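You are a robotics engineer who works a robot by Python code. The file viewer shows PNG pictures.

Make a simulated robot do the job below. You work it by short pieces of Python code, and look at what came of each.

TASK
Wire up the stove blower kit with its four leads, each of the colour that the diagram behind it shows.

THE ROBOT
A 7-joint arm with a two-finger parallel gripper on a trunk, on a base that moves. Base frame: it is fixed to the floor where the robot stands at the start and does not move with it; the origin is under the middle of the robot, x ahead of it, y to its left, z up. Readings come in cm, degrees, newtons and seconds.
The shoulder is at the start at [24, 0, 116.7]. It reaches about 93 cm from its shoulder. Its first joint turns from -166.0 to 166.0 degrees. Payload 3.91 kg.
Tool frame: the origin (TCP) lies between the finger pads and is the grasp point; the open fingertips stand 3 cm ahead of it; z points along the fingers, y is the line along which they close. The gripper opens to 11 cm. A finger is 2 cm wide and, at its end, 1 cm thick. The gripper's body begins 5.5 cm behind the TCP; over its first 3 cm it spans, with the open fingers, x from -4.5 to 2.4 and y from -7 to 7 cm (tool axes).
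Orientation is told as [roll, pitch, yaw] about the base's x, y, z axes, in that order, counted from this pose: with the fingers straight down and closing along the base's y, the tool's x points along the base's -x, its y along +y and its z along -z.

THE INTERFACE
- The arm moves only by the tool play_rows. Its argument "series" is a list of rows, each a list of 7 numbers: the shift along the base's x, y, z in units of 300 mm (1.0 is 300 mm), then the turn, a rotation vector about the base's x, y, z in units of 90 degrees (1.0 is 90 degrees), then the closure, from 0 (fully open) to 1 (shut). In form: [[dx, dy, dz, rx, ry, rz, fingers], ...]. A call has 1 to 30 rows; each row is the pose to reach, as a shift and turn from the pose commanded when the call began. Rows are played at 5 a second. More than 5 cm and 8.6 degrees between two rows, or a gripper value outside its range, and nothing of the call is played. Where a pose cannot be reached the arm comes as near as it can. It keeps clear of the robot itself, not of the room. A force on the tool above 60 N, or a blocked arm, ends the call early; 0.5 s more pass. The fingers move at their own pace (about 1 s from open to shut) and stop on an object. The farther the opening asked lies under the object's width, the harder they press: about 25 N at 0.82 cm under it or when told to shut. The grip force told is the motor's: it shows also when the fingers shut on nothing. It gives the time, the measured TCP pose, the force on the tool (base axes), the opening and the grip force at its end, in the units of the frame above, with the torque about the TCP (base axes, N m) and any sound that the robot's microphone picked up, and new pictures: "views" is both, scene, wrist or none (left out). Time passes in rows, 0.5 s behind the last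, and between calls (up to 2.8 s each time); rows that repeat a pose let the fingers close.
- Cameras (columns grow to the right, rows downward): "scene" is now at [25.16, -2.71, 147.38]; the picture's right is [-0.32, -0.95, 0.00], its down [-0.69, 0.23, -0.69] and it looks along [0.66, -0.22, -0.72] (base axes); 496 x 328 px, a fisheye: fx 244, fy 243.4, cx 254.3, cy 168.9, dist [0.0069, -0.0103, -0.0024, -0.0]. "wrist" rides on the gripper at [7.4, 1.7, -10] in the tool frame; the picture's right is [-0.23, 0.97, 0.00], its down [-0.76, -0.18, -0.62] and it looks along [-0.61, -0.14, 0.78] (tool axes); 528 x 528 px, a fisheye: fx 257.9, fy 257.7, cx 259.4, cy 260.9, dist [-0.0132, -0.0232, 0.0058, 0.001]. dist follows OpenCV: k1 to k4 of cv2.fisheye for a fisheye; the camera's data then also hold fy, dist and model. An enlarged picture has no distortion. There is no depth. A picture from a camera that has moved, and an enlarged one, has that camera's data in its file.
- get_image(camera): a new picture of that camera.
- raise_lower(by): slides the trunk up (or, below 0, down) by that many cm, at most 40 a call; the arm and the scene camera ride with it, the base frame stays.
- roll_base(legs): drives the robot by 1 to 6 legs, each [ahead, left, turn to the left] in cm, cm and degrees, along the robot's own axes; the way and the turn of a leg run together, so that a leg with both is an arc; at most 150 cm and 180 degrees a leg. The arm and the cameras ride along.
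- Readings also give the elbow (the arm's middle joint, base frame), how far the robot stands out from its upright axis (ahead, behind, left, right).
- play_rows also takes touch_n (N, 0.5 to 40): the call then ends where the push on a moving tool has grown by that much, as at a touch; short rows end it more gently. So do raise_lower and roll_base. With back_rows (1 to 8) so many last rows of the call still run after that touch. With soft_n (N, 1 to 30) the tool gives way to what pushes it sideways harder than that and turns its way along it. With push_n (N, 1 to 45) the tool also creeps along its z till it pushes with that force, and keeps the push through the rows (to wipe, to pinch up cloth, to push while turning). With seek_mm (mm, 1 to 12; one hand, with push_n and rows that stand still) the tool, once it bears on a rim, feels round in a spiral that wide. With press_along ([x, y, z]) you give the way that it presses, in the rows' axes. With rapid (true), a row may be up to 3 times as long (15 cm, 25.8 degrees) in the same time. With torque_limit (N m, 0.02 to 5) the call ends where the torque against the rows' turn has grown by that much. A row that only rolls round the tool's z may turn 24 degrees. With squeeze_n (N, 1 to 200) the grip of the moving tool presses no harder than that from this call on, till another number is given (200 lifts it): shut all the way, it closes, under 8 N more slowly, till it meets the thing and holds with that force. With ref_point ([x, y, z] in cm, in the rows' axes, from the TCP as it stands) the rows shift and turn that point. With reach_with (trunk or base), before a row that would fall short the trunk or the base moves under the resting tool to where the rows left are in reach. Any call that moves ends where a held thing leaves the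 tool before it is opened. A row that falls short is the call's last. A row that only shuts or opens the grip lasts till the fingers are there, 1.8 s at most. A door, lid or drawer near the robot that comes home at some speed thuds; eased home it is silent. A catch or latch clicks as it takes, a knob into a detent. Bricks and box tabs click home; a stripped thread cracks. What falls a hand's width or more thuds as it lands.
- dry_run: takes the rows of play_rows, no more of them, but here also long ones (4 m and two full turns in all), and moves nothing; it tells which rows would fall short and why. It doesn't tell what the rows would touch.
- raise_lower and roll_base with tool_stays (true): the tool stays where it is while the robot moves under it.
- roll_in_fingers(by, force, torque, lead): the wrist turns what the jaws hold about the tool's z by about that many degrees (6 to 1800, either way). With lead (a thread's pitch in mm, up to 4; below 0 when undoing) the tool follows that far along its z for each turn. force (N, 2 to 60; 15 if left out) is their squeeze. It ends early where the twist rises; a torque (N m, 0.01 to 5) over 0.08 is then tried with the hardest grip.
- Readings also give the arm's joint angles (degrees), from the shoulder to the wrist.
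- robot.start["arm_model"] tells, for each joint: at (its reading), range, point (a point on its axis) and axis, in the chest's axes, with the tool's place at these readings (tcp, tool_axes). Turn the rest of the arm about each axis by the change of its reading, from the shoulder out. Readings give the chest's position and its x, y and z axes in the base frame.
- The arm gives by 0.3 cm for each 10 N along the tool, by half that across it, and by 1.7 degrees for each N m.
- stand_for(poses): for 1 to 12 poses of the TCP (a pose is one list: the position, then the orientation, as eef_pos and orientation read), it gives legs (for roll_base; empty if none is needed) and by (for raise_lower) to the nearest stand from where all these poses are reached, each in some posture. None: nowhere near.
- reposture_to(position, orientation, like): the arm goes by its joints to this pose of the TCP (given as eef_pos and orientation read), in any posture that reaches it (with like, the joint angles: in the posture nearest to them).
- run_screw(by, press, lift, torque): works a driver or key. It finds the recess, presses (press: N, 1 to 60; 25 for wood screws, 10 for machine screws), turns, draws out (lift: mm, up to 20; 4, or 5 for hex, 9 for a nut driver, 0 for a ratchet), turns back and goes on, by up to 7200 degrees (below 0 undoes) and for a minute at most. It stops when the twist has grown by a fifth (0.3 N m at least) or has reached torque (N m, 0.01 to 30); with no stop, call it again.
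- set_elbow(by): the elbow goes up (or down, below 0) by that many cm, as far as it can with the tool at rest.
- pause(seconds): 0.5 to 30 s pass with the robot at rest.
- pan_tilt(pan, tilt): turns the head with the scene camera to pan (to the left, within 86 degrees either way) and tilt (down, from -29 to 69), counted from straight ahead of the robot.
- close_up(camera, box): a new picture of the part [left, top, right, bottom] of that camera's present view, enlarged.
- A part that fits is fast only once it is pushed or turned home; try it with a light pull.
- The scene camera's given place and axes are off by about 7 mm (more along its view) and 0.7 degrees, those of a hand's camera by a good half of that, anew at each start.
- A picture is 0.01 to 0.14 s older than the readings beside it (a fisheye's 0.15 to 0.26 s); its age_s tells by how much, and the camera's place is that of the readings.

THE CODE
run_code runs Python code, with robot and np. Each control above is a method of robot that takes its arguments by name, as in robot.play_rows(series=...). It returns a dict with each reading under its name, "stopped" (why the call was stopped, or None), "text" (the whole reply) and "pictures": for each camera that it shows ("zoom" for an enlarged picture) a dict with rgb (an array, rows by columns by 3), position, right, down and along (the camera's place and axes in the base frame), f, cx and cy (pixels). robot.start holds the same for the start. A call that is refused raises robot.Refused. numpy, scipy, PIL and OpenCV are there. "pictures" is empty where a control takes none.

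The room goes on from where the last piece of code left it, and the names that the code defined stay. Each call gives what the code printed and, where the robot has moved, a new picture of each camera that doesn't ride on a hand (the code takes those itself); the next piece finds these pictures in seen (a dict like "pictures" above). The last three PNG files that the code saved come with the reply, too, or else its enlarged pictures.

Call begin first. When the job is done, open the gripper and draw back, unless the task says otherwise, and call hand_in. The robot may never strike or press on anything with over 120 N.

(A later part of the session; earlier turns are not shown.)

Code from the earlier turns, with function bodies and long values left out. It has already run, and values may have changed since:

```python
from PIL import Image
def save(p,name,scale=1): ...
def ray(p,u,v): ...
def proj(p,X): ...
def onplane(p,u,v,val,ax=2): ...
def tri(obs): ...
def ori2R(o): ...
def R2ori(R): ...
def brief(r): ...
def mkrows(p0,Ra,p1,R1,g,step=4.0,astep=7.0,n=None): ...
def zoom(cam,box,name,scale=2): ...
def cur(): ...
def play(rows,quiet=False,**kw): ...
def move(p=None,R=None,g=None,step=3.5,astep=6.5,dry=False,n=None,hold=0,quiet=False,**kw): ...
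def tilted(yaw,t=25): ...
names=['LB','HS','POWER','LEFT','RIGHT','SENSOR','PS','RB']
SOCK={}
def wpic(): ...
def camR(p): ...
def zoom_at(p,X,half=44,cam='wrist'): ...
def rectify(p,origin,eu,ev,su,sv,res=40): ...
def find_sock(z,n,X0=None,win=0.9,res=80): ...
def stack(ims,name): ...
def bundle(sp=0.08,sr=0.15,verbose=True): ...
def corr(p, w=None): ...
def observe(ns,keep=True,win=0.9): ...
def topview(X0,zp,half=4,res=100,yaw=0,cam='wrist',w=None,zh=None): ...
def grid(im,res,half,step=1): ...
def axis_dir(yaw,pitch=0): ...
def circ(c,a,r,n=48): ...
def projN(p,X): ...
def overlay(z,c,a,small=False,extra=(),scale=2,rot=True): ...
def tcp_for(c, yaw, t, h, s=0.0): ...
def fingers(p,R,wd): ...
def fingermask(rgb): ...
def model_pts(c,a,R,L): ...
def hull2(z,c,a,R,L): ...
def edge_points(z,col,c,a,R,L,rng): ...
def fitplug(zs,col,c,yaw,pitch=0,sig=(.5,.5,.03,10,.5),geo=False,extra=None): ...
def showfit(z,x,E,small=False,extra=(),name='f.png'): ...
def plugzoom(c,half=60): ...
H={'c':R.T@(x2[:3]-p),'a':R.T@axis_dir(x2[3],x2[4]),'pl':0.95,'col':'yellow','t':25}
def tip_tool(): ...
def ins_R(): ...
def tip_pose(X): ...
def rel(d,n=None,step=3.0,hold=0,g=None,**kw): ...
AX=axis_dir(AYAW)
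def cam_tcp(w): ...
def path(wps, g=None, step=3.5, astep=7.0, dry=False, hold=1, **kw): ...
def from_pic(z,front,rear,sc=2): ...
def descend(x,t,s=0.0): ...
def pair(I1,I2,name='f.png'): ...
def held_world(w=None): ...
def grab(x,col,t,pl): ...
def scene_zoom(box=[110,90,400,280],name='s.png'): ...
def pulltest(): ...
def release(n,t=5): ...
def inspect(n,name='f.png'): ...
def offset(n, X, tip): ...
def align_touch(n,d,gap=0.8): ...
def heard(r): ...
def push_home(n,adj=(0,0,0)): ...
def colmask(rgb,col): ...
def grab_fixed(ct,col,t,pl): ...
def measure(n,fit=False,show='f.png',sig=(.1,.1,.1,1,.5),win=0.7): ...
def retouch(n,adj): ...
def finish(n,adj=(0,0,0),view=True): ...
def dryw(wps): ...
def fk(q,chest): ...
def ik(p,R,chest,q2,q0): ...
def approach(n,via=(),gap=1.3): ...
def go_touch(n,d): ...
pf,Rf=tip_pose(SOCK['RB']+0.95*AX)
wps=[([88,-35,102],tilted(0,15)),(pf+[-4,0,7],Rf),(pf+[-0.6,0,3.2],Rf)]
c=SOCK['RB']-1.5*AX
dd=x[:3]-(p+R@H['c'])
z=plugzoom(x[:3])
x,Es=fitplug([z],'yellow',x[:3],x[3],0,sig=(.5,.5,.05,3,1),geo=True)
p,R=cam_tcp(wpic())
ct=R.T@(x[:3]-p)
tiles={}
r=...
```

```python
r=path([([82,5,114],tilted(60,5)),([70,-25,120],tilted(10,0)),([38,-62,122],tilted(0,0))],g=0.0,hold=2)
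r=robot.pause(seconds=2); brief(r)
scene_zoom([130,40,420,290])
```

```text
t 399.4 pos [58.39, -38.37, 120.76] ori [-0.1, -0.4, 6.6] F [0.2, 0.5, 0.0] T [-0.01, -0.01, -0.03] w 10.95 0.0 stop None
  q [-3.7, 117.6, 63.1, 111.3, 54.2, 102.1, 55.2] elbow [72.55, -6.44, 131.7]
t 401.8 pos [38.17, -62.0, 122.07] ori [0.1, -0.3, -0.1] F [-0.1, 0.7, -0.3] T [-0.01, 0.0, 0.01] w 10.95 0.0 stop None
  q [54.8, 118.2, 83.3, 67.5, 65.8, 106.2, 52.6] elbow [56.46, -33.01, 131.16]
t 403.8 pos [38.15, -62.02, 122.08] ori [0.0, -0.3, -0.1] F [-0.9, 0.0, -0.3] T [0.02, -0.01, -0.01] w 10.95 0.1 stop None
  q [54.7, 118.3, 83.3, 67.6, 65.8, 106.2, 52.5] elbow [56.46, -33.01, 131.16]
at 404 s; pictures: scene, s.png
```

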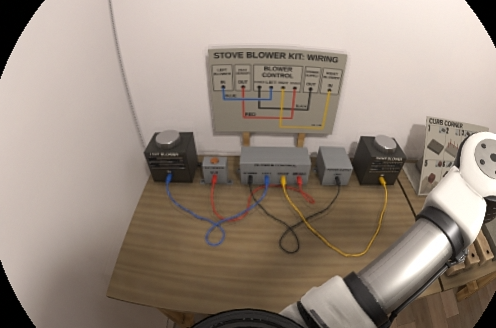

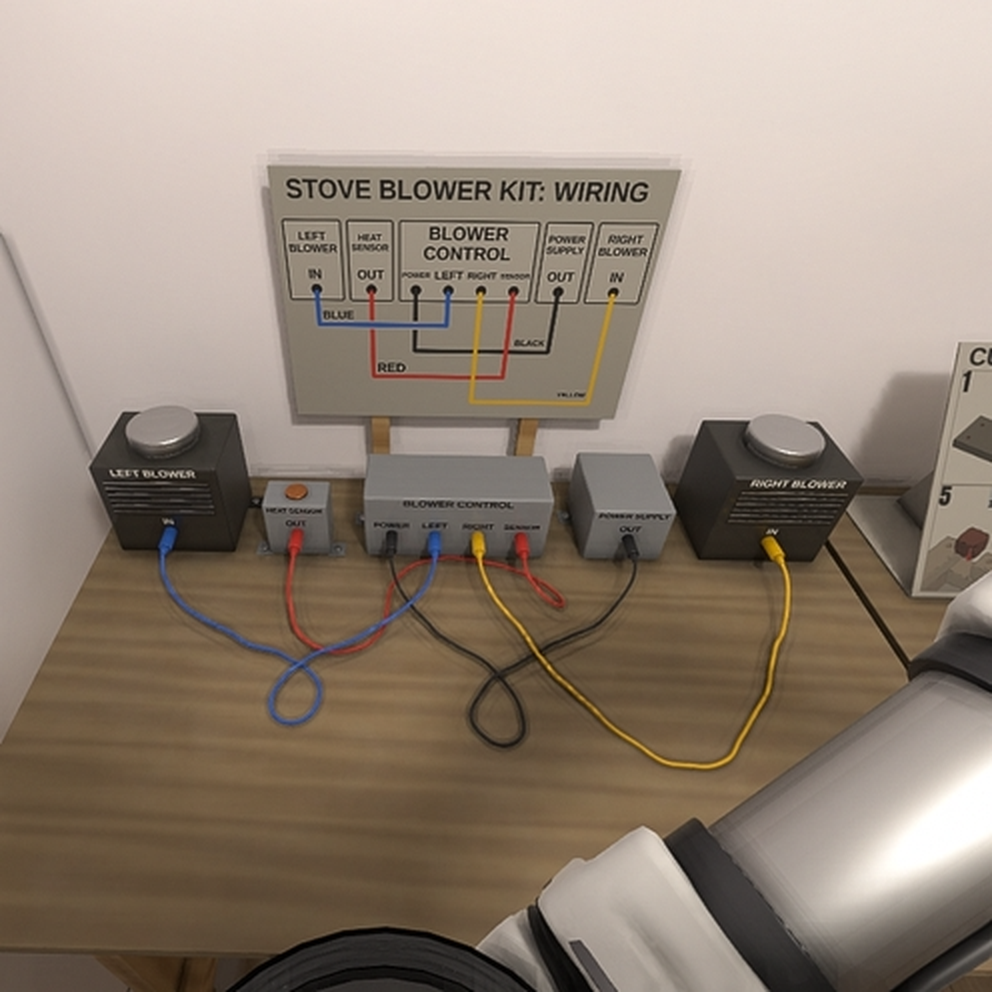

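Request:
hand_in()

```text
Handed in.
```

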